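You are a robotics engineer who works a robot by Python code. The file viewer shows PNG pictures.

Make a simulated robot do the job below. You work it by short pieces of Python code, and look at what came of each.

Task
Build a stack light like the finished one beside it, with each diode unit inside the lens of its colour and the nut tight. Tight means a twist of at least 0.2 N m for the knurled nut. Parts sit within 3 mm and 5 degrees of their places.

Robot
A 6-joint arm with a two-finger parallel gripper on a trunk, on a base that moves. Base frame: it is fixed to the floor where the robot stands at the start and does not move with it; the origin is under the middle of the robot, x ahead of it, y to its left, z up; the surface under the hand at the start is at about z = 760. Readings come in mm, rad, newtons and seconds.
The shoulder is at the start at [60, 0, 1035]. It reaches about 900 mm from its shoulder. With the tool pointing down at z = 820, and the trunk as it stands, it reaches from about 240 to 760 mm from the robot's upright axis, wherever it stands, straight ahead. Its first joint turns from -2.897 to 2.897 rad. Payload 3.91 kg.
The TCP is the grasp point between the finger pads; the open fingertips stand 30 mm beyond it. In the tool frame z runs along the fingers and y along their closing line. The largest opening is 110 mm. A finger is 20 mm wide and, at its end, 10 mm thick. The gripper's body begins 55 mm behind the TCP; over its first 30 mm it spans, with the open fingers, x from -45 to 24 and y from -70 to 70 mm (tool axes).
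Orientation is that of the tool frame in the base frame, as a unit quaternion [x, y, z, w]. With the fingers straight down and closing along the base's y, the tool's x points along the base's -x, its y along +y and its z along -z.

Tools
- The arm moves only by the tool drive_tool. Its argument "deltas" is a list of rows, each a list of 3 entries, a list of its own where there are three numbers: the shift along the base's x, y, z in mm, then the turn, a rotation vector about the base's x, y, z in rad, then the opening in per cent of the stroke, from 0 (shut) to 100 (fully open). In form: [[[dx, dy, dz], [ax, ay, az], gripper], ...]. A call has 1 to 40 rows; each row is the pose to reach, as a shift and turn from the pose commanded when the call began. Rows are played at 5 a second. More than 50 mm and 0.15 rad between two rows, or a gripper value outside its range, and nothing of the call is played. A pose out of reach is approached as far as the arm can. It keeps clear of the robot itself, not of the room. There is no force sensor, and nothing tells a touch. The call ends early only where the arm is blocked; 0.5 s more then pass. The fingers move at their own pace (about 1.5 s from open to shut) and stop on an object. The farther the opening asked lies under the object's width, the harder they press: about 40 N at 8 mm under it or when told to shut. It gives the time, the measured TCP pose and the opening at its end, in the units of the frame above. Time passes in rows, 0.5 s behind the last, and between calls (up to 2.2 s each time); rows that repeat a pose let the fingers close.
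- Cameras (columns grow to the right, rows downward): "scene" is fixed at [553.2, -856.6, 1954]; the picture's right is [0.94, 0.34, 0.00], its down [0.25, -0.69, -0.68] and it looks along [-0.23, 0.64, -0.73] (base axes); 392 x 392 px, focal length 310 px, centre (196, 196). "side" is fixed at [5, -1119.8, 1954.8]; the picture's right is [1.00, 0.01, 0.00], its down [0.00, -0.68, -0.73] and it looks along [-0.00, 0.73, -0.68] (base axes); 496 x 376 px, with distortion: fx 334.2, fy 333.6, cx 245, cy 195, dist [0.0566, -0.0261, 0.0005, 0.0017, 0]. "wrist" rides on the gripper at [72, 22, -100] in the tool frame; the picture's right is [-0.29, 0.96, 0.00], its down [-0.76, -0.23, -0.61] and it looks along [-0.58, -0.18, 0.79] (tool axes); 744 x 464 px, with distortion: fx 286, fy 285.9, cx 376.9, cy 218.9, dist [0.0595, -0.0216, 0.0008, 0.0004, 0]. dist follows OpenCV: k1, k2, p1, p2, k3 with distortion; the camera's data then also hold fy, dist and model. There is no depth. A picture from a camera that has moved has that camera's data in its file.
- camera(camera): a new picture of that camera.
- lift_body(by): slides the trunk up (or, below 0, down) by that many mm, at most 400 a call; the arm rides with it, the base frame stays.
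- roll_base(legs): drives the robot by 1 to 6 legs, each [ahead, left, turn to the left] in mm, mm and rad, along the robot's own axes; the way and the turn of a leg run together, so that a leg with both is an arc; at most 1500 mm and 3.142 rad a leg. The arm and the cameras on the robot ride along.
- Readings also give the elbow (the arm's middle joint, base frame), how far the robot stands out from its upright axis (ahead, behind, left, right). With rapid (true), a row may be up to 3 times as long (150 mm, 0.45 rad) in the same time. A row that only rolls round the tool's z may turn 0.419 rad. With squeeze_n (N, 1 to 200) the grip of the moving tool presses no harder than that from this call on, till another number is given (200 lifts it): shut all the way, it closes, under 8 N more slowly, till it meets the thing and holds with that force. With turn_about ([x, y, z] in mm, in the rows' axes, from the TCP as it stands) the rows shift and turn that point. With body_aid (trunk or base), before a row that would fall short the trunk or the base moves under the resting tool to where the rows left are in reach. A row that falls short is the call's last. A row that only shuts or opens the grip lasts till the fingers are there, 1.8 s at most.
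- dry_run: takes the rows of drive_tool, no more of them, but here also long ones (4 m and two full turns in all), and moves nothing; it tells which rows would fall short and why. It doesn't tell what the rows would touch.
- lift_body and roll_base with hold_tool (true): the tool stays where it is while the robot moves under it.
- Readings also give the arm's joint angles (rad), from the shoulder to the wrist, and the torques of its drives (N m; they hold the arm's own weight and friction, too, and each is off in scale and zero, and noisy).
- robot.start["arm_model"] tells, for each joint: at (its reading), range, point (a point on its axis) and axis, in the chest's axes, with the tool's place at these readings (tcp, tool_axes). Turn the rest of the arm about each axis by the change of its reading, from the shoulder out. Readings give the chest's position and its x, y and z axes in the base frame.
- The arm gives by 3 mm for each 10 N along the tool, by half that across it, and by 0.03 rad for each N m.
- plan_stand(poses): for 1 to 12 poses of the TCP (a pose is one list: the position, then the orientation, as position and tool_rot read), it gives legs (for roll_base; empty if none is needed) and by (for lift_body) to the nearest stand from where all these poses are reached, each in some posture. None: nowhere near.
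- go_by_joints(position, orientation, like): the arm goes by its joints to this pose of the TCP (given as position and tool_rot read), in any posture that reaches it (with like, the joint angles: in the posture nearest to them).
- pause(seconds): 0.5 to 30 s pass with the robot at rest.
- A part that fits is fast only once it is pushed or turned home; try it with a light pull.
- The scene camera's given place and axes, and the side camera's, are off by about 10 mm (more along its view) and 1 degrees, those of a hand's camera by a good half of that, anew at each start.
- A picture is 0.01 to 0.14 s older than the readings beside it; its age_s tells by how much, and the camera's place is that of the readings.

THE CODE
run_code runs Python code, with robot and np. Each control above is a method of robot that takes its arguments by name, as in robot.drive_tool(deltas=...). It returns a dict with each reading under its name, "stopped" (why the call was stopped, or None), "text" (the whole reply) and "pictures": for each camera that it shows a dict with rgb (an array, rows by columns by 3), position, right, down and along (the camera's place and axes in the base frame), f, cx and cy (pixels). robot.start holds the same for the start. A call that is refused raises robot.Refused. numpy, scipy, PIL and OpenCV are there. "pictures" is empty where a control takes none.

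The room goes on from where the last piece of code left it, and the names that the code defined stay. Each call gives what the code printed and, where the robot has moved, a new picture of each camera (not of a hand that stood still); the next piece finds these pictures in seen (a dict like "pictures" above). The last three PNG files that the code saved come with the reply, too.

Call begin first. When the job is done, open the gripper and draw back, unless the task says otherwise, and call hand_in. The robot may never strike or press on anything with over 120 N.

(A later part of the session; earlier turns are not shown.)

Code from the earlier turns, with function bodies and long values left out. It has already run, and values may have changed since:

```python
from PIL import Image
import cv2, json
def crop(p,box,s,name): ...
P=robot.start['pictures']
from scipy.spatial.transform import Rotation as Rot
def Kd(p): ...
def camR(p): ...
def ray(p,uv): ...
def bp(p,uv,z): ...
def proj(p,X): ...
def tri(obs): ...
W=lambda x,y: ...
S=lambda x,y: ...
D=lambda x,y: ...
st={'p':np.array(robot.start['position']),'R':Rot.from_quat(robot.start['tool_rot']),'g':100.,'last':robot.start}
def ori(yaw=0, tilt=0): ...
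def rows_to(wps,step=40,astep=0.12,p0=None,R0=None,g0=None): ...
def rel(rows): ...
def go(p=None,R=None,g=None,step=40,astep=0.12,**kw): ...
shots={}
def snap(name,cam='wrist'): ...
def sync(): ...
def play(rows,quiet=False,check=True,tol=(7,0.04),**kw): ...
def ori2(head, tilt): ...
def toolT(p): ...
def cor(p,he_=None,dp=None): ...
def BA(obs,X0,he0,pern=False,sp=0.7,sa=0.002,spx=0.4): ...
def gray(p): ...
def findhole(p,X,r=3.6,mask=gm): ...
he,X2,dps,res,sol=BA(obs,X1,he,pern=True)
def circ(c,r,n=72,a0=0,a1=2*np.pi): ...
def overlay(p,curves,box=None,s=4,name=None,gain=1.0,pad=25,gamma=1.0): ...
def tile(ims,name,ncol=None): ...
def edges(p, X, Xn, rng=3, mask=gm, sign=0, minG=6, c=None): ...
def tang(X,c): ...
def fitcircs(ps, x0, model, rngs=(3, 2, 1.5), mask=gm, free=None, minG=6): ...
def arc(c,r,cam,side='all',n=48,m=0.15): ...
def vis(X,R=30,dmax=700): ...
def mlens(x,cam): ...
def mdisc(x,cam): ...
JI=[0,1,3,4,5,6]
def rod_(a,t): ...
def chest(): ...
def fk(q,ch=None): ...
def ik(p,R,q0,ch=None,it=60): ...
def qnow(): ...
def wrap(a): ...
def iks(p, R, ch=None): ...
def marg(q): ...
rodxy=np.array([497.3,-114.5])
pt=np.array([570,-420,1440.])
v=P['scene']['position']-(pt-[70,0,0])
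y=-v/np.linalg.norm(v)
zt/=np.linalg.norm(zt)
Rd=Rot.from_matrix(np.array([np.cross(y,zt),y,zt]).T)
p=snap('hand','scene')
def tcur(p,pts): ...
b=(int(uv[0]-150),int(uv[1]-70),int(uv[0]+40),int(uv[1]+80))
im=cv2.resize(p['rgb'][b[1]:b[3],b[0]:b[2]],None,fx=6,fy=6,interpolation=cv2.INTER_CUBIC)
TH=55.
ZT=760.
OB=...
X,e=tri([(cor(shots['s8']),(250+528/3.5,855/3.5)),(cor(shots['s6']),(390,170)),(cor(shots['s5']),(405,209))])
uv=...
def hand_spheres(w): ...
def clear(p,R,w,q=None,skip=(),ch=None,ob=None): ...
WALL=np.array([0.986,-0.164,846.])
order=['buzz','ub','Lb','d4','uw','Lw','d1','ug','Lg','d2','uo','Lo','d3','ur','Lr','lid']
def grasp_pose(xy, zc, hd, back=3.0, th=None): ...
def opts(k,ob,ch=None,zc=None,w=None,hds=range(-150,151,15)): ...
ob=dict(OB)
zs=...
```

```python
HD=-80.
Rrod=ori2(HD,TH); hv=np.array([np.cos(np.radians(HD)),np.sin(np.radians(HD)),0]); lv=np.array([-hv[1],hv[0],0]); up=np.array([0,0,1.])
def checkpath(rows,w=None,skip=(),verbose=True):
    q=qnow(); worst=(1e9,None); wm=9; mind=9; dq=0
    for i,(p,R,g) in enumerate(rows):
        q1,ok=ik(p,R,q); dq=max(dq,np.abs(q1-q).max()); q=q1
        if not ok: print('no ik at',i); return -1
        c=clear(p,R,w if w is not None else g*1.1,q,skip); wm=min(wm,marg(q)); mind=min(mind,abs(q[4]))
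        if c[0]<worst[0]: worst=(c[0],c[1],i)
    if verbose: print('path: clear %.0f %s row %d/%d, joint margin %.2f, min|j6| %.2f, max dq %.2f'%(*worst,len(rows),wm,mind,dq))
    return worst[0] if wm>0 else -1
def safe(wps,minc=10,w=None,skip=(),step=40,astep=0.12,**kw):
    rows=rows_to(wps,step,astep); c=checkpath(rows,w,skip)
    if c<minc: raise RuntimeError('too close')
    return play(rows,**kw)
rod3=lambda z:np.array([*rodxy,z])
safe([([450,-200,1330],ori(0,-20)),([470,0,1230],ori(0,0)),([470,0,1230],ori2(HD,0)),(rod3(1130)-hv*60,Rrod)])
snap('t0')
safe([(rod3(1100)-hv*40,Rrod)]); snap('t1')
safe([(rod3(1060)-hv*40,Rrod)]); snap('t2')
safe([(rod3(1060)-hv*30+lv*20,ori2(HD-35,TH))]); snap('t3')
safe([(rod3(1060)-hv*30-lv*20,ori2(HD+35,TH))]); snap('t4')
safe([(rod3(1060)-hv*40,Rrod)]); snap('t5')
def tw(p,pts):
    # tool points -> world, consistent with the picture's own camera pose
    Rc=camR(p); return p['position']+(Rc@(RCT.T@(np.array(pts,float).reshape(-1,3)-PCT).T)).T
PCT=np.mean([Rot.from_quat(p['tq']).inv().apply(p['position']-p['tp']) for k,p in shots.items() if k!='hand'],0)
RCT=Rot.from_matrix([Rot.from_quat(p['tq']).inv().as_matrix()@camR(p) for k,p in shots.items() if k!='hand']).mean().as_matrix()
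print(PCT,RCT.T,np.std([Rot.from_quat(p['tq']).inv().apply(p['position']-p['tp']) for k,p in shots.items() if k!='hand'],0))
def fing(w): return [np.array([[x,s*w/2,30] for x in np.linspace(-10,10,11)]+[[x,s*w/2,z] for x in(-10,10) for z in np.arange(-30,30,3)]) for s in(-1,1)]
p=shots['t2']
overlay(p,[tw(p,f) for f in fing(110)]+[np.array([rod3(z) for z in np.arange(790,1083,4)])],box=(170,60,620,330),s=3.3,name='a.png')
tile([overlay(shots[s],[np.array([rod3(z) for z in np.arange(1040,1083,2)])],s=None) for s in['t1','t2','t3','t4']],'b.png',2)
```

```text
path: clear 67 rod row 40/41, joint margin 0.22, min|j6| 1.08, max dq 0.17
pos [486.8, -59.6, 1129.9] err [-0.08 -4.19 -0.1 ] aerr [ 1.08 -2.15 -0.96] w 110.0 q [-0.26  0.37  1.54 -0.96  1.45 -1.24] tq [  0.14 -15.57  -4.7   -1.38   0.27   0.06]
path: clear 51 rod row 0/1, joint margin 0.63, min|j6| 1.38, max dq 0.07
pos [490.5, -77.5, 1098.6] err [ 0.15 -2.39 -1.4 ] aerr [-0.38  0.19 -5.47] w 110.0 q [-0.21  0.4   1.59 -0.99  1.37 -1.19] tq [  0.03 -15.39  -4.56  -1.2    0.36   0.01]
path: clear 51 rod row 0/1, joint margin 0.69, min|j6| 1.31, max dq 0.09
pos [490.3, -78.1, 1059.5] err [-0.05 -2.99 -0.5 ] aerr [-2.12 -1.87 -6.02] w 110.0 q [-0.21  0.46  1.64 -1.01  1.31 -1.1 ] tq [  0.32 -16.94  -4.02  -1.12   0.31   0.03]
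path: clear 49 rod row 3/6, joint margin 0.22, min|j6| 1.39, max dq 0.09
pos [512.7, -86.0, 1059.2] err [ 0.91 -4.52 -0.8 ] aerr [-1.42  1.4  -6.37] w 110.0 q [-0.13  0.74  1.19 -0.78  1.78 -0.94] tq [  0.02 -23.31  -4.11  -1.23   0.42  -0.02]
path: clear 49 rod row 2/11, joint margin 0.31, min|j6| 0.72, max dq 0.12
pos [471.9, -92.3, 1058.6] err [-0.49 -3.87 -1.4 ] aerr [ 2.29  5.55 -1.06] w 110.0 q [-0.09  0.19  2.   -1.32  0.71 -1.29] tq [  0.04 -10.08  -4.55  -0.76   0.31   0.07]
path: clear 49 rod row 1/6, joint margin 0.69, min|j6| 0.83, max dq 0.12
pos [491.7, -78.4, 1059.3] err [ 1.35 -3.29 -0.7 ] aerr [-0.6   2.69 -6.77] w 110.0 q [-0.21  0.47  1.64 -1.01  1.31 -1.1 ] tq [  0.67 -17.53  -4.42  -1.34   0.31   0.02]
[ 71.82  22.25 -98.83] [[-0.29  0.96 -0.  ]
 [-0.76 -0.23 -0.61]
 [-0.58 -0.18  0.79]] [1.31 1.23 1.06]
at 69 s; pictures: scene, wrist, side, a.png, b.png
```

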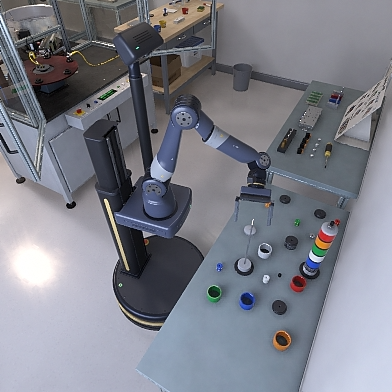

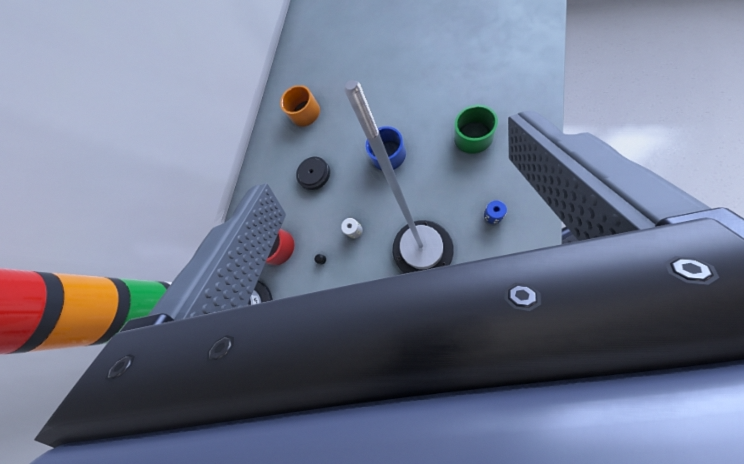

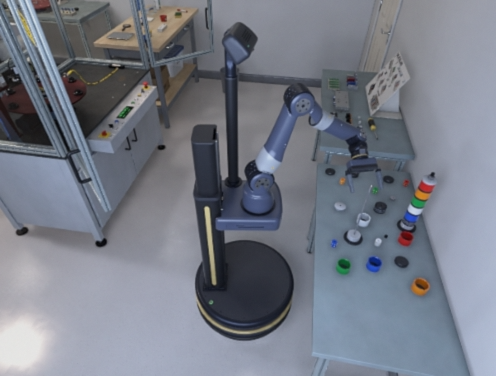

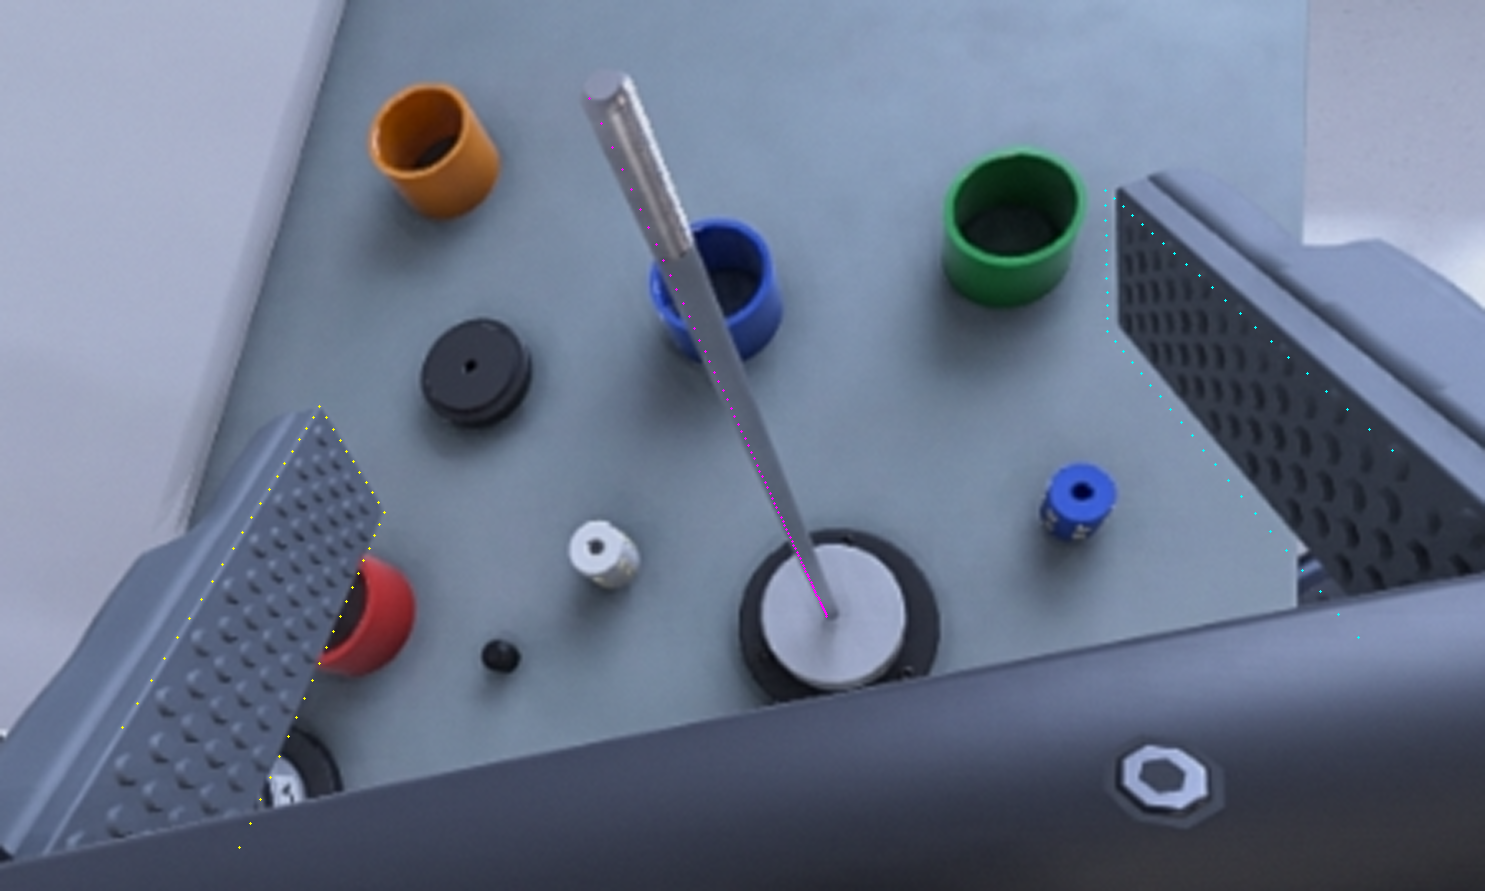

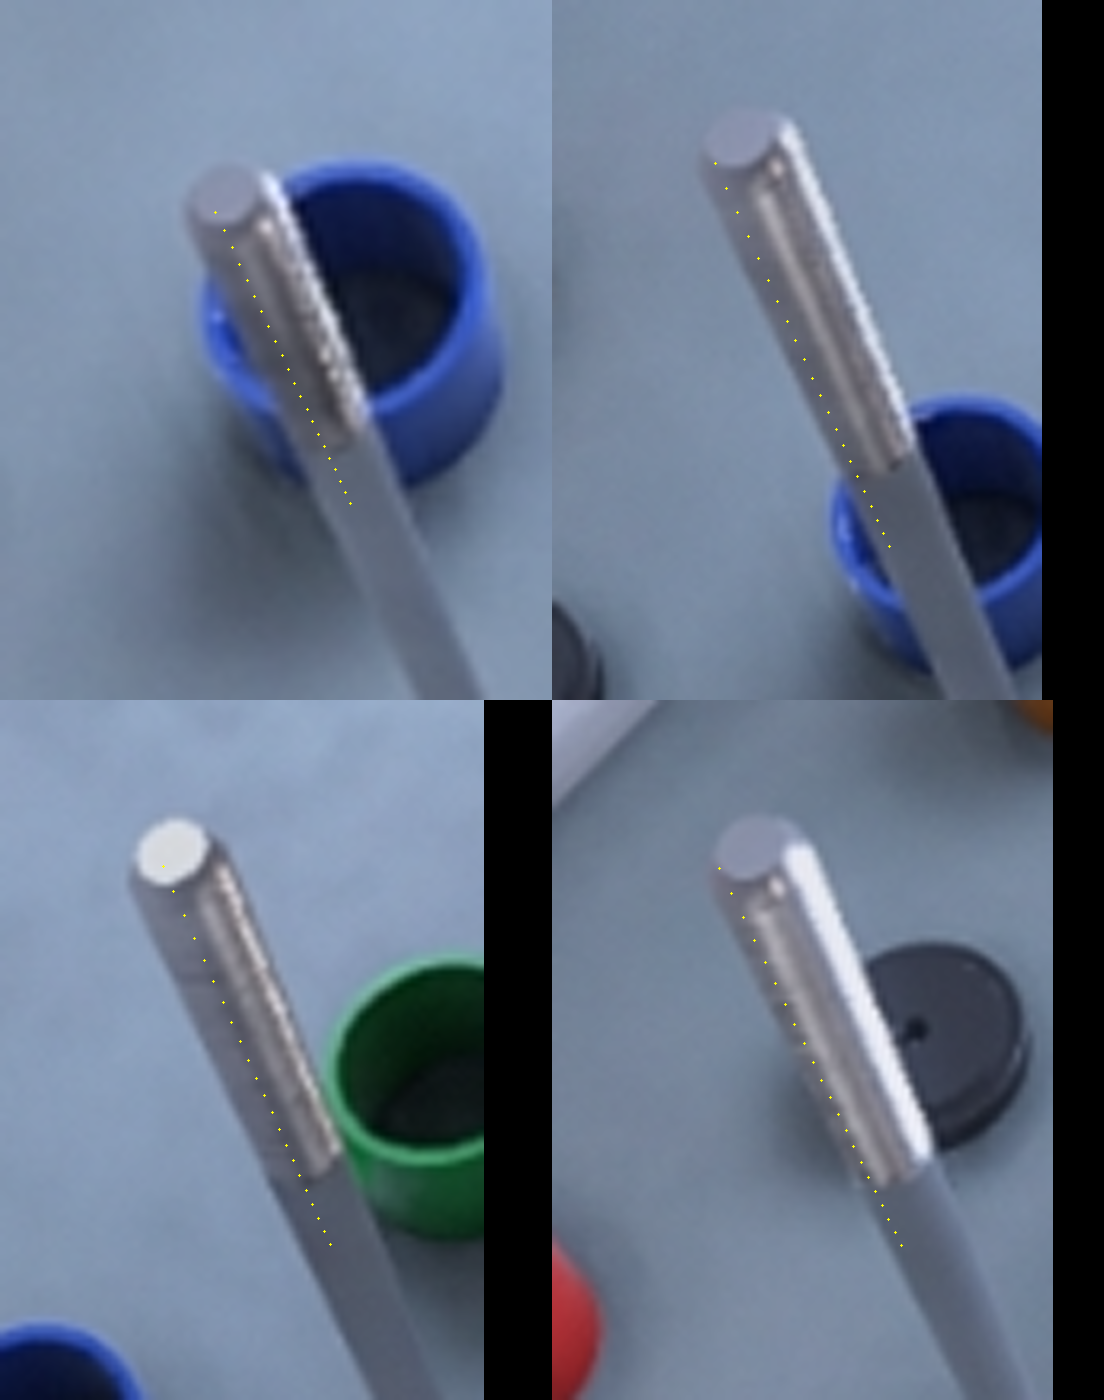

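```python
PCT=np.array([72,22,-100.])
def picT(p):
    Rt=camR(p)@RCT.T; return p['position']-Rt@PCT,Rot.from_matrix(Rt)
cm={'t0':(rod3(1130)-hv*60,Rrod),'t1':(rod3(1100)-hv*40,Rrod),'t2':(rod3(1060)-hv*40,Rrod),'t3':(rod3(1060)-hv*30+lv*20,ori2(HD-35,TH)),'t4':(rod3(1060)-hv*30-lv*20,ori2(HD+35,TH)),'t5':(rod3(1060)-hv*40,Rrod),
's11':([600,230,930],ori(0,0)),'s12':([560,260,900],ori(50,10)),'s13':([600,200,900],ori(110,15)),'s14':([560,200,900],ori(150,15)),'s15':([520,200,900],ori(-50,15)),'s16':([520,200,900],ori(-100,15)),'s17':([450,150,900],ori(0,15))}
for s,(p,R) in cm.items():
    t,Rt=picT(shots[s]); print(s,'pic-cmd',t-p,(Rt*R.inv()).as_rotvec()*1000,' read-cmd',shots[s]['tp']-p,(Rot.from_quat(shots[s]['tq'])*R.inv()).as_rotvec()*1000)
def silh(a,b,r,cam,n=20):
    a=np.array(a,float);b=np.array(b,float); ax=(b-a)/np.linalg.norm(b-a); d=cam-a; d-=ax*(d@ax); D=np.linalg.norm(d); d/=D; s=np.cross(ax,d)
    t=np.linspace(0,1,n)[:,None]; out=[]
    for sg in(-1,1):
        o=r*(d*r/D+sg*s*np.sqrt(1-(r/D)**2)); X=a*(1-t)+b*t+o; out.append((X,X+ax*0.01))
    return out
def mtip(x,cam): return silh([x[0],x[1],x[2]-3],[x[0],x[1],x[2]-32],x[3],cam)+[arc(x[:3],x[4],cam,'far',16)]
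for s in ['t0','t1','t2','t3','t4','t5']:
    x,e,n=fitcircs([shots[s]],[496.3,-115.3,1083,3.1,2.4],mtip,free=[0,1],rngs=(4,2,1.5)); print(s,x,e,n)
x,e,n=fitcircs([shots[s] for s in ['t0','t1','t2','t3','t4','t5']],[496.3,-115.3,1083,3.1,2.4],mtip,rngs=(4,2,1.5)); print(x,e,n); xt=x
tile([overlay(shots[s],[c[0] for c in mtip(x,cor(shots[s])['position'])],s=None,pad=10) for s in['t0','t1','t2','t3','t4','t5']],'b.png',3)
```

```text
t0 pic-cmd [-2.29 -3.93 -2.77] [-1.04 -4.5  -1.33]  read-cmd [-0.08 -4.19 -0.1 ] [ 1.08 -2.15 -0.96]
t1 pic-cmd [-1.17 -2.52 -3.5 ] [ 0.6  -1.86 -4.13]  read-cmd [ 0.15 -2.39 -1.4 ] [-0.38  0.19 -5.47]
t2 pic-cmd [-1.34 -1.96 -0.98] [-4.   -0.42 -4.24]  read-cmd [-0.05 -2.99 -0.5 ] [-2.12 -1.87 -6.02]
t3 pic-cmd [ 0.05 -1.63 -1.8 ] [-0.8   1.93 -4.53]  read-cmd [ 0.91 -4.52 -0.8 ] [-1.42  1.4  -6.37]
t4 pic-cmd [-1.08 -4.02 -2.53] [ 0.88  6.35 -1.89]  read-cmd [-0.49 -3.87 -1.4 ] [ 2.29  5.55 -1.06]
t5 pic-cmd [-1.21 -2.8  -1.84] [-2.16  3.02 -6.25]  read-cmd [ 1.35 -3.29 -0.7 ] [-0.6   2.69 -6.77]
s11 pic-cmd [ 1.38 -4.47 -3.64] [ 2.82  1.09 -0.66]  read-cmd [ 2.5 -4.9 -2.2] [2. 2. 2.]
s12 pic-cmd [-2.8  -3.46 -2.72] [-2.27  7.31 -1.66]  read-cmd [-1.3 -2.7 -1.1] [ 0.79  6.95 -0.65]
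s13 pic-cmd [-0.26 -3.48 -2.1 ] [-2.65  8.14 -5.01]  read-cmd [ 0.4 -5.7 -0.8] [-4.42  7.38 -4.63]
s14 pic-cmd [-0.86 -3.21 -1.92] [-1.42  6.06  1.25]  read-cmd [ 0.  -3.7 -0.3] [-1.39  4.73  0.88]
s15 pic-cmd [-1.38 -5.14 -2.44] [-0.04  1.72 -4.1 ]  read-cmd [-0.2 -4.4 -0.7] [-0.    1.99 -4.78]
s16 pic-cmd [-2.34 -3.97 -0.96] [-0.98 -9.3  -4.24]  read-cmd [-0.2 -4.3 -0.2] [-1.67 -6.44 -3.53]
s17 pic-cmd [ 0.29 -2.36 -2.8 ] [ 3.58 -0.07  0.73]  read-cmd [ 1.3 -3.7 -1.8] [ 3.97  1.06 -0.52]
t0 [ 494.6  -115.44 1083.      3.1     2.4 ] 0.10409061866270986 56
t1 [ 496.34 -114.59 1083.      3.1     2.4 ] 0.21711915834103435 56
t2 [ 495.26 -114.68 1083.      3.1     2.4 ] 0.2981486719857431 56
t3 [ 496.7  -113.52 1083.      3.1     2.4 ] 0.3197593416480371 56
t4 [ 495.24 -115.65 1083.      3.1     2.4 ] 0.2896877061984184 56
t5 [ 495.66 -115.09 1083.      3.1     2.4 ] 0.2979559742013553 56
[ 496.58 -116.93 1081.34    2.63    1.97] 0.457285113983941 314
at 69 s; pictures: b.png
```

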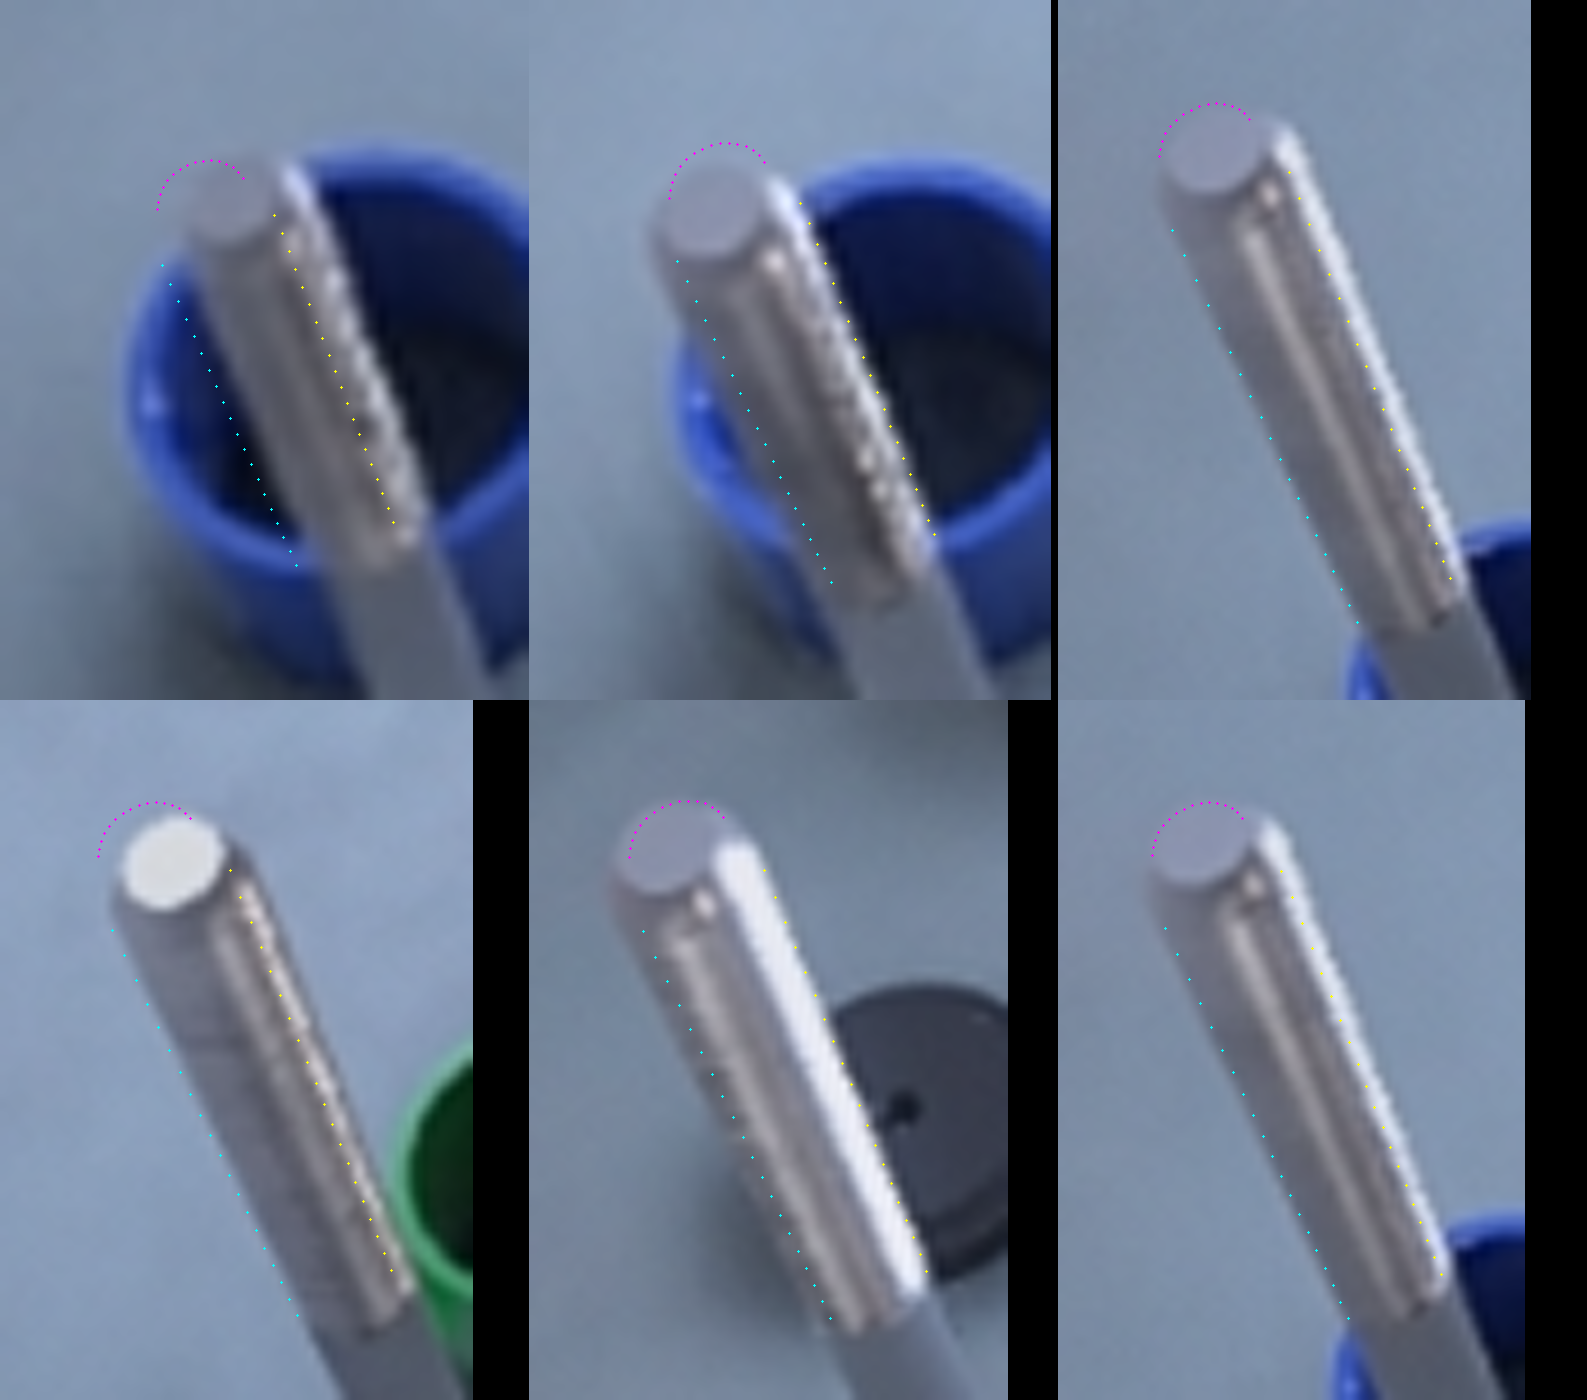

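```python
def tippix(p,uv0=None):
    c=cor(p); u=proj(c,[495.7,-115,1083]) if uv0 is None else uv0
    return u
ims=[]
for s in ['t0','t1','t2','t3','t4','t5']:
    u=np.round(tippix(shots[s])).astype(int); im=shots[s]['rgb'][u[1]-15:u[1]+16,u[0]-15:u[0]+16]
    im=cv2.resize(im,None,fx=14,fy=14,interpolation=cv2.INTER_CUBIC); im=np.clip((im.astype(float)-80)*2,0,255).astype(np.uint8)
    for k in range(-15,16,5):
        for l in range(-15,16,5): cv2.circle(im,(int((15+k+.5)*14),int((15+l+.5)*14)),2 if (k or l) else 3,(255,255,0) if (k or l) else (255,0,0),-1)
    ims.append(im); print(s,u)
tile(ims,'a.png',3)
```

```text
t0 [382 144]
t1 [376 143]
t2 [352  85]
t3 [355  89]
t4 [349  95]
t5 [351  85]
at 69 s; pictures: a.png
```

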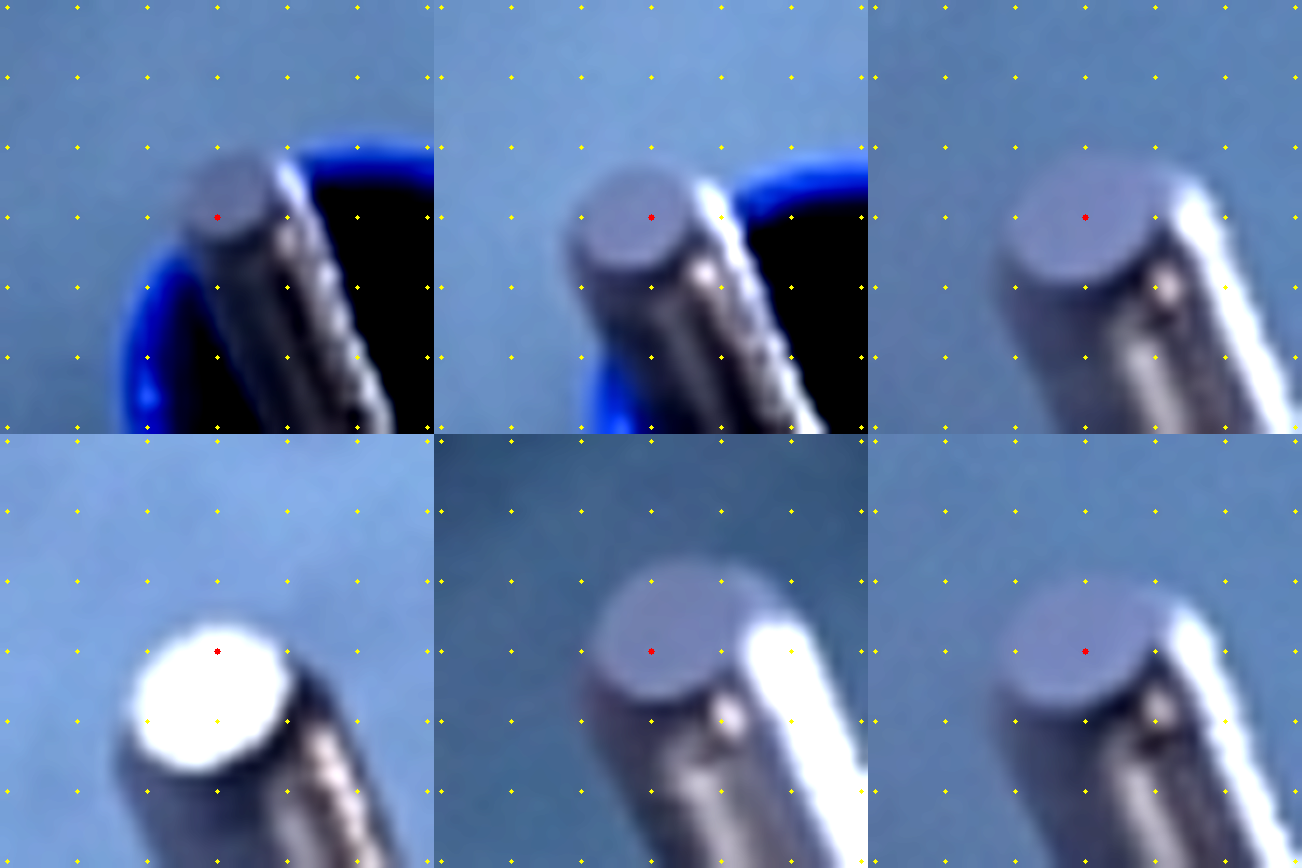

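```python
tp_={'t0':(382.9,142.6),'t1':(374.9,143.1),'t2':(352.1,85.1),'t3':(354.5,92.4),'t4':(350.6,93.4),'t5':(350.7,84.4)}
def withpose(p,t,R):
    q=dict(p); Rm=R.as_matrix() if isinstance(R,Rot) else R
    q['position']=np.array(t)+Rm@PCT; q['right'],q['down'],q['along']=(Rm@RCT).T; return q
for nm,f in {'pic':lambda s:shots[s],'cmd':lambda s:withpose(shots[s],*cm[s]),'fk':lambda s:withpose(shots[s],*fk(np.array(shots[s]['q'])[JI])[:2]),'read':lambda s:withpose(shots[s],shots[s]['tp'],Rot.from_quat(shots[s]['tq']))}.items():
    X,e=tri([(cor(f(s)),uv) for s,uv in tp_.items()]); print(nm,X,np.array(e).tolist())
    print('   ',np.array([bp(cor(f(s)),uv,X[2])-X for s,uv in tp_.items()])[:,:2].round(2).tolist())
```

```text
pic [ 496.11 -116.11 1081.81] [[-1.6, 0.8], [1.3, -0.8], [-0.4, 0.2], [-0.9, -2.2], [0.5, 1.4], [0.4, 1.0]]
    [[-0.99, -0.39], [0.66, 0.36], [-0.16, -0.06], [0.26, 1.02], [0.5, -0.37], [0.16, -0.46]]
cmd [ 497.1  -112.23 1085.27] [[0.0, -0.3], [2.0, 1.6], [-1.5, -0.7], [-1.1, 0.1], [0.1, -0.6], [-0.1, -0.0]]
    [[0.0, 0.22], [0.98, -1.01], [-0.57, 0.4], [-0.29, 0.26], [-0.12, 0.22], [-0.05, 0.02]]
fk [ 496.27 -117.04 1083.79] [[-0.0, 0.7], [0.8, 0.9], [-0.9, -1.5], [-0.8, -0.6], [0.9, -0.1], [-0.5, 0.2]]
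    [[-0.01, -0.45], [0.41, -0.56], [-0.34, 0.68], [-0.07, 0.4], [0.26, 0.16], [-0.17, -0.04]]
read [ 497.6  -116.59 1083.36] [[-0.2, 1.0], [1.1, -1.2], [-2.3, -0.5], [0.6, 2.0], [-0.9, -1.9], [2.8, -0.3]]
    [[-0.15, -0.67], [0.55, 0.59], [-0.86, 0.39], [-0.31, -0.85], [-0.75, 0.47], [1.04, -0.08]]
at 69 s; pictures: none, as the robot has not moved
```

```python
ws=[k for k in shots if k!='hand']
for k in ws: shots[k].setdefault('raw',{a:np.array(shots[k][a]) for a in('position','right','down','along')}); shots[k].setdefault('ch',chest())
def sources(p):
    t,R=picT(p['raw']); f=fk(np.array(p['q'])[JI],p['ch'])
    return [(t,R),(f[0],Rot.from_matrix(f[1])),(p['tp'],Rot.from_quat(p['tq']))]
SS=[sources(shots[k]) for k in ws]
BIAS=[np.mean([s[i][0]-s[0][0] for s in SS],0) for i in range(3)]; RB=[Rot.from_rotvec(np.mean([(s[i][1]*s[0][1].inv()).as_rotvec() for s in SS],0)) for i in range(3)]
print(BIAS,[r.as_rotvec()*1000 for r in RB]); print([np.std([s[i][0]-s[j][0] for s in SS],0) for i,j in[(0,1),(0,2),(1,2)]]); print([np.std([(s[i][1]*s[j][1].inv()).as_rotvec()*1000 for s in SS],0) for i,j in[(0,1),(0,2),(1,2)]])
def fuse(p):
    s=sources(p); w=np.array([.35,.45,.2])
    t=sum(w[i]*(s[i][0]-BIAS[i]) for i in range(3)); R=Rot.concatenate([RB[i].inv()*s[i][1] for i in range(3)]).mean(weights=w)
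    p.update(withpose(p,t,R)); p['T']=t; p['R']=R; return p
for k in ws: fuse(shots[k])
def snap(name,cam='wrist'):
    p=dict(robot.camera(camera=cam)['pictures'][cam]); L=st['last']
    p['tp']=np.array(L['position']);p['tq']=np.array(L['tool_rot']);p['w']=L['gripper_width'];p['q']=L['joint angles'];p['ch']=chest();p['cp']=st['p'].copy();p['cR']=st['R']
    if cam=='wrist':
        p['raw']={a:np.array(p[a]) for a in('position','right','down','along')}; fuse(p)
    shots[name]=p; return p
obs=[]
for s in ws:
    for k,X in X2.items():
        uv=findhole(shots[s],X,3.0 if k in('nut','lid') else 3.6)
        if uv is not None: obs.append((k,s,uv))
obs+=[('tip',s,np.array(uv)) for s,uv in tp_.items()]; X2['tip']=np.array([496.1,-116,1082.])
he2,X3,dps,res,sol=BA(obs,X2,he,pern=True,sp=0.4,sa=0.001); print(he[:3],he[3:]*1000,'->',he2[:3],he2[3:]*1000,np.median(np.abs(res)),np.std([d for d in dps.values()],0)*[1,1,1,1e3,1e3,1e3])
print(X3); he=he2
off=np.mean([shots[s]['T']-cm[s][0] for s in cm],0); aoff=np.mean([(shots[s]['R']*cm[s][1].inv()).as_rotvec() for s in cm],0); print(off,aoff*1000)
st['p']=st['p']+off; st['R']=Rot.from_rotvec(aoff)*st['R']
pg,Rg=grasp_pose(OB['buzz'][:2],767,-35)
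safe([(rod3(1060)-hv*110,Rrod),(pg+[-30,20,200],Rg,76/1.1),(pg+[0,0,60],Rg)])
p=snap('b0'); print(p['T']-st['p'])
```

```text
[array([0., 0., 0.]), array([ 0.06, -1.7 ,  1.28]), array([ 0.94, -0.24,  1.59])] [array([0., 0., 0.]), array([ 0.95, -0.64, -0.6 ]), array([ 0.26,  0.34, -0.08])]
[array([0.73, 0.72, 0.71]), array([0.73, 1.01, 0.79]), array([0.7 , 0.68, 0.69])]
[array([1.3 , 1.2 , 0.85]), array([1.27, 1.3 , 1.28]), array([1.39, 1.43, 1.2 ])]
[-3.9   3.83 13.21] [ 2.64  7.91 -7.92] -> [-4.14  4.06 12.91] [ 1.89  7.95 -6.9 ] 0.07425488766952526 [0.18 0.15 0.15 0.39 0.39 0.22]
{'lid': array([477.21,  83.84, 774.41]), 'buzz': array([668.26,  67.01, 795.64]), 'nut': array([755.53, 145.01, 773.69]), 'ug': array([680.17, 197.8 , 787.26]), 'uo': array([525.81, 271.3 , 786.7 ]), 'd1': array([477.41, 360.49, 775.76]), 'd2': array([602.67, 340.01, 774.72]), 'd3': array([780.73, 296.68, 775.09]), 'd4': array([ 667.56, -248.83,  775.16]), 'ub': array([ 399.42, -159.53,  786.96]), 'ur': array([858.63, 258.65, 787.28]), 'uw': array([ 596.56, -149.49,  786.53]), 'tip': array([ 496.49, -115.71, 1082.01])}
[-0.82 -3.42 -2.4 ] [-0.42  1.48 -2.9 ]
path: clear 34 buzz row 12/13, joint margin 0.57, min|j6| 0.74, max dq 0.10
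pos [658.0, 74.2, 854.4] err [ 2.47 -0.88  2.  ] aerr [-2.37  1.49  0.14] w 75.9 q [-0.36  1.03  1.41 -1.54  0.74 -0.91] tq [  0.41 -26.42  -3.45  -0.65   0.46  -0.01]
[2.37 0.49 0.16]
at 72 s; pictures: scene, wrist, side
```

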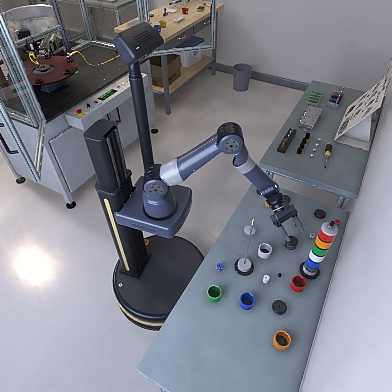

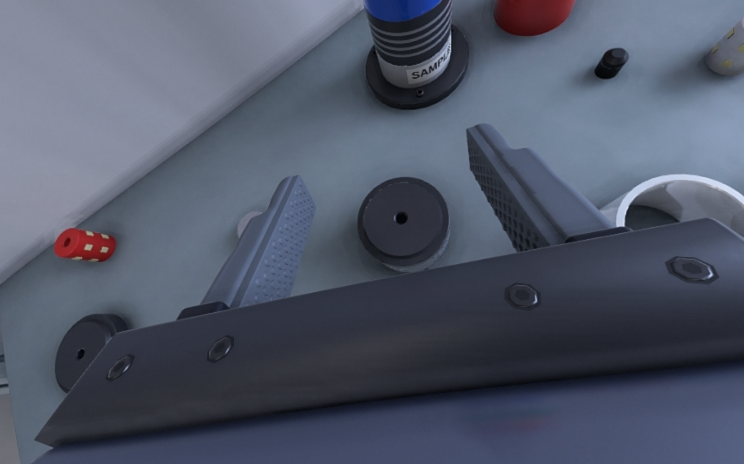

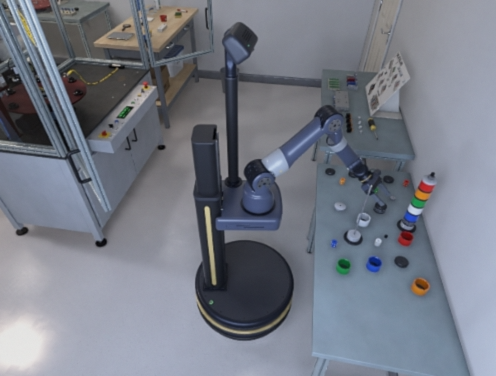

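```python
def gmask(p,grow=0):
    m=np.zeros((464,744),np.uint8); c=cor(p); w=p['w']
    cv2.fillPoly(m,[np.array([(30,464),(30,436),(108,328),(720,212),(744,225),(744,464)])],1)
    for s in(-1,1):
        pts=[[x,s*(w/2+d),z] for x in(-10.5,10.5) for d,z in[(0,31),(11,31),(0,-45),(22,-45),(20,0)]]
        uv=proj(c,p['T']+p['R'].apply(pts)); cv2.fillConvexPoly(m,cv2.convexHull(uv.astype(np.int32)),1)
    return cv2.dilate(m,np.ones((5+grow,5+grow),np.uint8))
DIM={'b':dict(top=795.3,fl=791.,r=27.9),'d':dict(top=775.,fl=771.,r=27.9),'l':dict(top=775.,fl=771.,r=27.9),'u':dict(top=787.6,fl=787.6,r=12.),'L':dict(top=796.,fl=796.,r=27.9),'n':dict(top=774.,fl=774.,r=12.2)}
def pmodel(kind):
    D=DIM[kind]; dz=D['top']-D['fl']
    def m(x,cam):  # x = x,y,z of flange top, radius
        if kind=='L': return [arc(x[:3],x[3],cam,'far',60),arc(x[:3],x[3]-3.4,cam,'near',40)]
        return [arc(x[:3],x[3],cam,'far',60,m=0.05)]
    return m
def locate(p,k,xy,z=None,free=(0,1),r=None,rngs=(6,3,1.5),show=None):
    D=DIM[k[0]]; z=D['fl'] if z is None else z; m=gmask(p)
    x,e,n=fitcircs([p],[xy[0],xy[1],z,r or D['r']],pmodel(k[0]),rngs=rngs,mask=m,free=list(free))
    h=None
    if k[0]!='L':
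        uv=findhole(p,np.array([x[0],x[1],x[2]+D['top']-D['fl']-0.8]),3.6 if k[0] in 'bdu' else 3.1,mask=m)
        if uv is not None: h=bp(cor(p),uv,x[2]+D['top']-D['fl']-0.8)
    print(k,'fit',x,'res %.2f n %d'%(e,n),'hole',h)
    if show:
        cs=[c[0] for c in pmodel(k[0])(x,cor(p)['position'])]+([circ([x[0],x[1],x[2]+D['top']-D['fl']],4.5,16)] if k[0]!='L' else [])
        overlay(p,cs,s=None,name=show,gamma=0.6 if k[0] in 'bd' else 1,pad=40)
    return x,h
x,h=locate(shots['b0'],'buzz',OB['buzz'][:2],show='a.png')
x2,h=locate(shots['b0'],'buzz',OB['buzz'][:2],free=(0,1,3))
def servo(p,R,name,tol=0.5,n=2,**kw):
    # bring the fused pose to (p,R)
    for i in range(n):
        s=snap(name); e=p-s['T']; ea=(R*s['R'].inv()).as_rotvec()
        if np.linalg.norm(e)<tol and np.linalg.norm(ea)<0.004: return s
        go(st['p']+e,Rot.from_rotvec(ea*0.8)*st['R'],quiet=True,**kw)
    s=snap(name); print('servo err',s['T']-p,(s['R']*R.inv()).as_rotvec()*1000); return s
pg,Rg=grasp_pose(x[:2],767,-35)
e=shots['b0']['T']-st['p']
safe([(pg+[0,0,60]-e*0.7,Rg),(pg-e*0.7,Rg,None,15)],skip=('buzz',))
p=snap('b1'); print(p['T']-pg,(p['R']*Rg.inv()).as_rotvec()*1000)
x,h=locate(p,'buzz',x[:2],show='b.png'); x2,h=locate(p,'buzz',x[:2],free=(0,1,3))
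print('in tool',p['R'].inv().apply(x[:3]-p['T']))
```

```text
buzz fit [668.91  68.18 791.    27.9 ] res 0.11 n 60 hole [667.84  67.91 794.5 ]
buzz fit [668.77  68.24 791.    28.03] res 0.11 n 60 hole [667.89  67.96 794.5 ]
path: clear 36 ug row 4/5, joint margin 0.89, min|j6| 0.75, max dq 0.04
pos [656.4, 76.0, 792.9] err [ 2.13 -0.93  0.61] aerr [-2.37  1.49  0.14] w 75.9 q [-0.36  1.17  1.37 -1.66  0.75 -0.76] tq [  0.55 -27.39  -2.66  -0.6    0.54  -0.03]
[-1.9  -0.69 -0.98] [-3.67  0.92 -0.8 ]
buzz fit [669.96  67.27 791.    27.9 ] res 0.21 n 53 hole [668.79  67.13 794.5 ]
buzz fit [669.76  67.52 791.    28.18] res 0.10 n 53 hole [668.85  67.13 794.5 ]
in tool [10.19 -1.53 15.31]
at 74 s; pictures: scene, wrist, side, a.png, b.png
```

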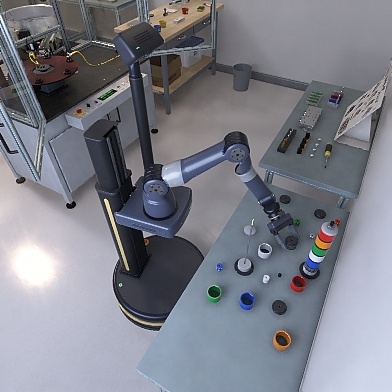

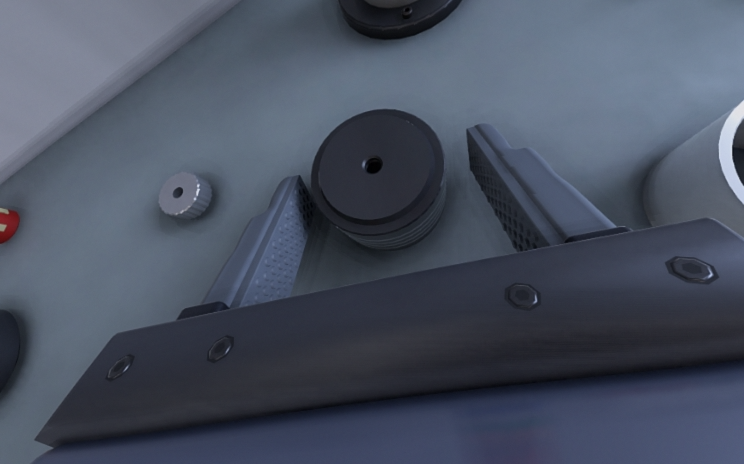

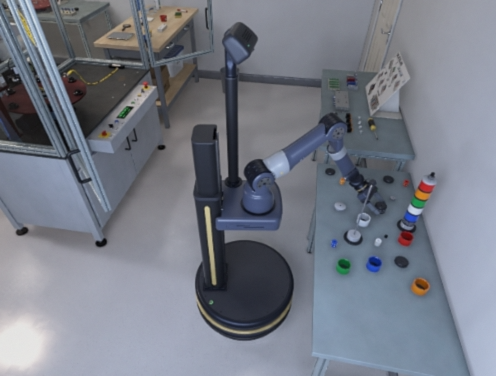

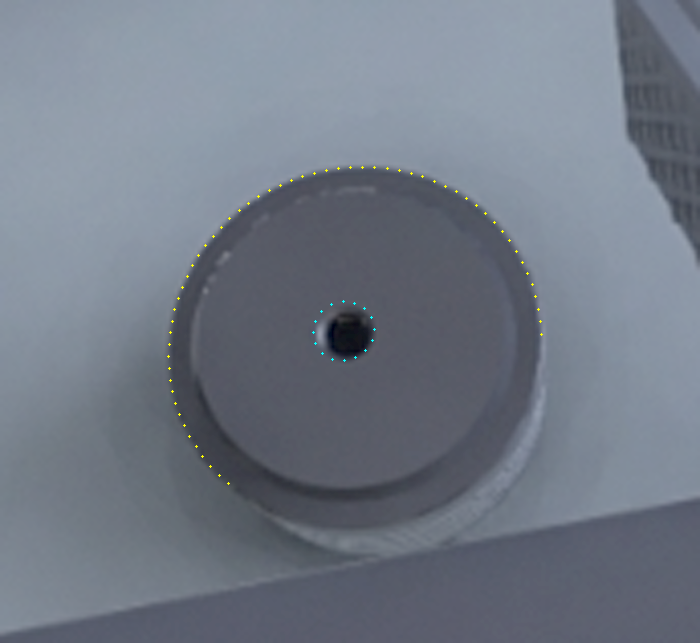

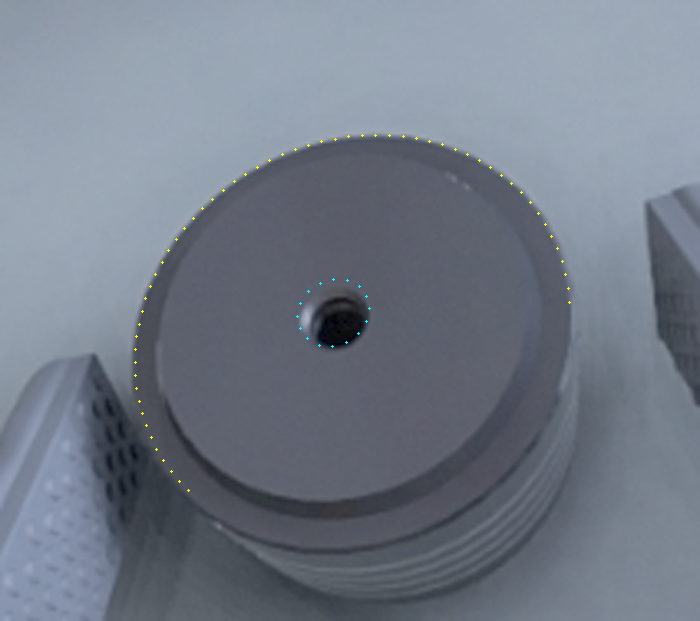

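```python
for k in 'bdlL': DIM[k]['r']=28.05
def grip(g,n=2,**kw):
    return play([(st['p'],st['R'],g)]*n,check=False,**kw)
pg,Rg=grasp_pose(x[:2],767,-35)
go(st['p']+pg-p['T'],Rg*p['R'].inv()*st['R'])
p=snap('b2'); x,h=locate(p,'buzz',x[:2]); print('in tool',p['R'].inv().apply(x[:3]-p['T']))
grip(0,4,squeeze_n=25)
p=snap('b3'); x,h=locate(p,'buzz',x[:2]); ih=p['R'].inv().apply(x[:3]-p['T']); print('in tool',ih)
go(st['p']+[0,0,80],step=20)
p=snap('b4'); X=p['T']+p['R'].apply(ih); x,h=locate(p,'buzz',X[:2],X[2],show='a.png'); print('in tool',p['R'].inv().apply(x[:3]-p['T']))
x,h=locate(p,'buzz',X[:2],X[2],free=(0,1,2)); print('in tool',p['R'].inv().apply(x[:3]-p['T']))
```

```text
pos [659.7, 76.1, 793.5] err [ 2.47 -0.6   0.23] aerr [ 0.8   0.26 -1.4 ] w 75.9 q [-0.36  1.17  1.36 -1.65  0.74 -0.77] tq [  0.24 -26.15  -3.14  -0.56   0.69   0.03]
buzz fit [670.53  67.1  791.    28.05] res 0.19 n 59 hole [669.63  66.72 794.5 ]
in tool [ 7.81  0.92 13.37]
pos [659.5, 75.7, 793.7] err [ 2.27 -1.    0.43] aerr [-2.52 -1.52 -5.11] w 54.7 q [-0.36  1.17  1.36 -1.65  0.74 -0.76] tq [  0.22 -26.92  -3.    -0.79   0.61   0.08]
buzz fit [671.1   67.74 791.    28.05] res 0.14 n 34 hole [670.2   67.47 794.5 ]
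in tool [ 7.59 -0.11 14.12]
pos [659.2, 77.6, 873.7] err [1.97 0.9  0.43] aerr [-4.88  0.18  0.5 ] w 25.7 q [-0.36  0.99  1.41 -1.51  0.74 -0.96] tq [  0.1  -24.79  -3.83  -0.7    0.55   0.  ]
buzz fit [669.18  68.65 870.65  28.05] res 0.44 n 7 hole None
in tool [ 6.62  1.37 12.73]
Traceback (most recent call last):
  File "code23", line 12, in <module>
    x,h=locate(p,'buzz',X[:2],X[2],free=(0,1,2)); print('in tool',p['R'].inv().apply(x[:3]-p['T']))
        ~~~~~~^^^^^^^^^^^^^^^^^^^^^^^^^^^^^^^^^^
  File "code22", line 18, in locate
    x,e,n=fitcircs([p],[xy[0],xy[1],z,r or D['r']],pmodel(k[0]),rngs=rngs,mask=m,free=list(free))
          ~~~~~~~~^^^^^^^^^^^^^^^^^^^^^^^^^^^^^^^^^^^^^^^^^^^^^^^^^^^^^^^^^^^^^^^^^^^^^^^^^^^^^^^
  File "code11", line 51, in fitcircs
    s=least_squares(f,x[free],loss='cauchy',f_scale=0.5); x[free]=s.x
  File "code11", line 50, in f
    return np.concatenate(r)
           ~~~~~~~~~~~~~~^^^
ValueError: need at least one array to concatenate
at 79 s; pictures: scene, wrist, side, a.png
```

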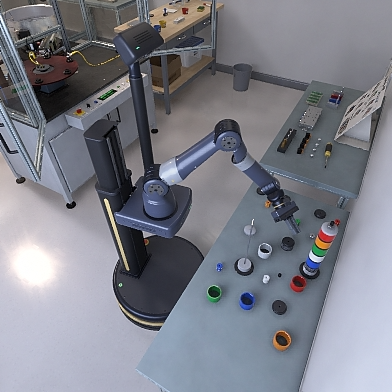

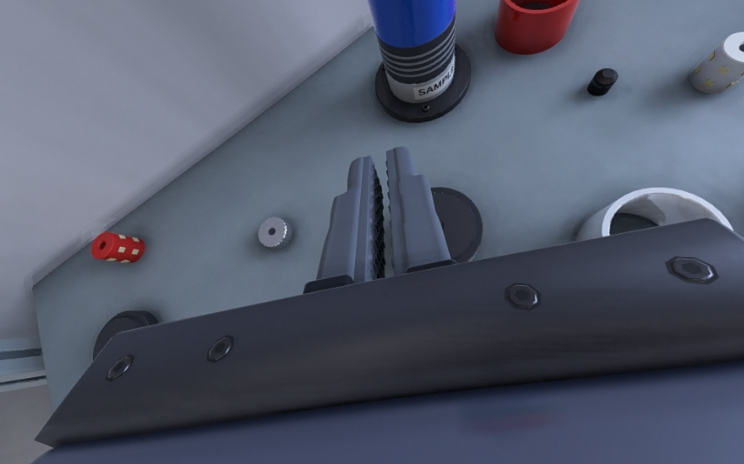

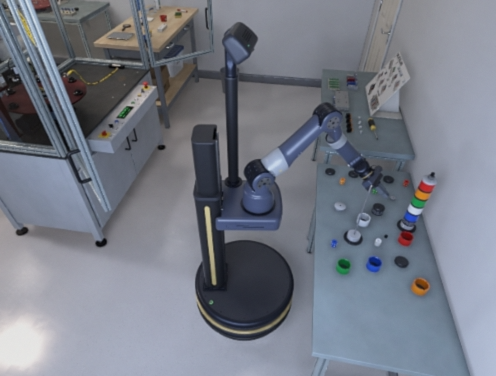

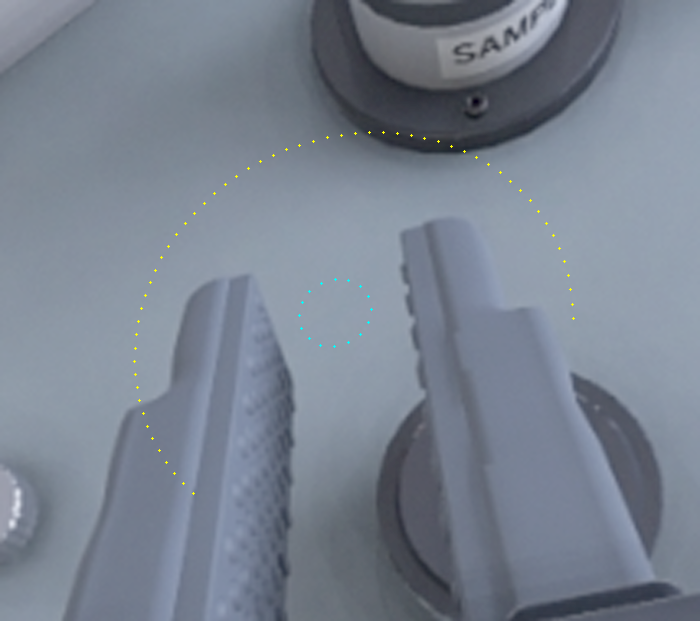

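```python
grip(76/1.1,4)
p=snap('b5')
x,h=locate(p,'buzz',bp(cor(p),(440,226),791)[:2],show='b.png',rngs=(10,5,2))
q=shots['b3']
tile([overlay(shots[s],[shots[s]['T']+shots[s]['R'].apply(f) for f in fing(shots[s]['w'])],box=(250,80,530,290),s=2.6,gamma=.6) for s in('b2','b3')],'a.png')
print(st['last']['text'])
```

```text
pos [659.2, 77.5, 873.7] err [1.97 0.8  0.43] aerr [-0.69  1.69  2.52] w 76.5 q [-0.36  0.99  1.41 -1.5   0.74 -0.97] tq [  0.34 -25.59  -3.44  -0.81   0.5    0.02]
buzz fit [655.05  56.79 791.    28.05] res 0.20 n 60 hole [654.21  55.85 794.5 ]
time_s: 80.7
position: [659.2, 77.5, 873.7]
tool_rot: [0.847, -0.266, 0.44, 0.137]
gripper_width: 76.5
joint angles: [-0.358, 0.986, 0.0, 1.414, -1.503, 0.74, -0.967]
joint torques: [0.34, -25.59, 0.25, -3.44, -0.81, 0.5, 0.02]
elbow: [330.6, 99.6, 1261.2]
joints allow a turn about the tool's z of: [3.84, -1.92]
trunk travel left (down, up): [-475.0, 115.0]
robot x, y, heading: [-2.6, -0.1, -0.0]
stands out: [711.0, 296.0, 296.0, 296.0]
chest position: [0.4, 0.2, 1034.7]
chest axes: [[1.0, 0.0, -0.001], [0.0, 1.0, -0.0009], [0.001, 0.0009, 1.0]]
at 81 s; pictures: scene, wrist, side, b.png, a.png
```

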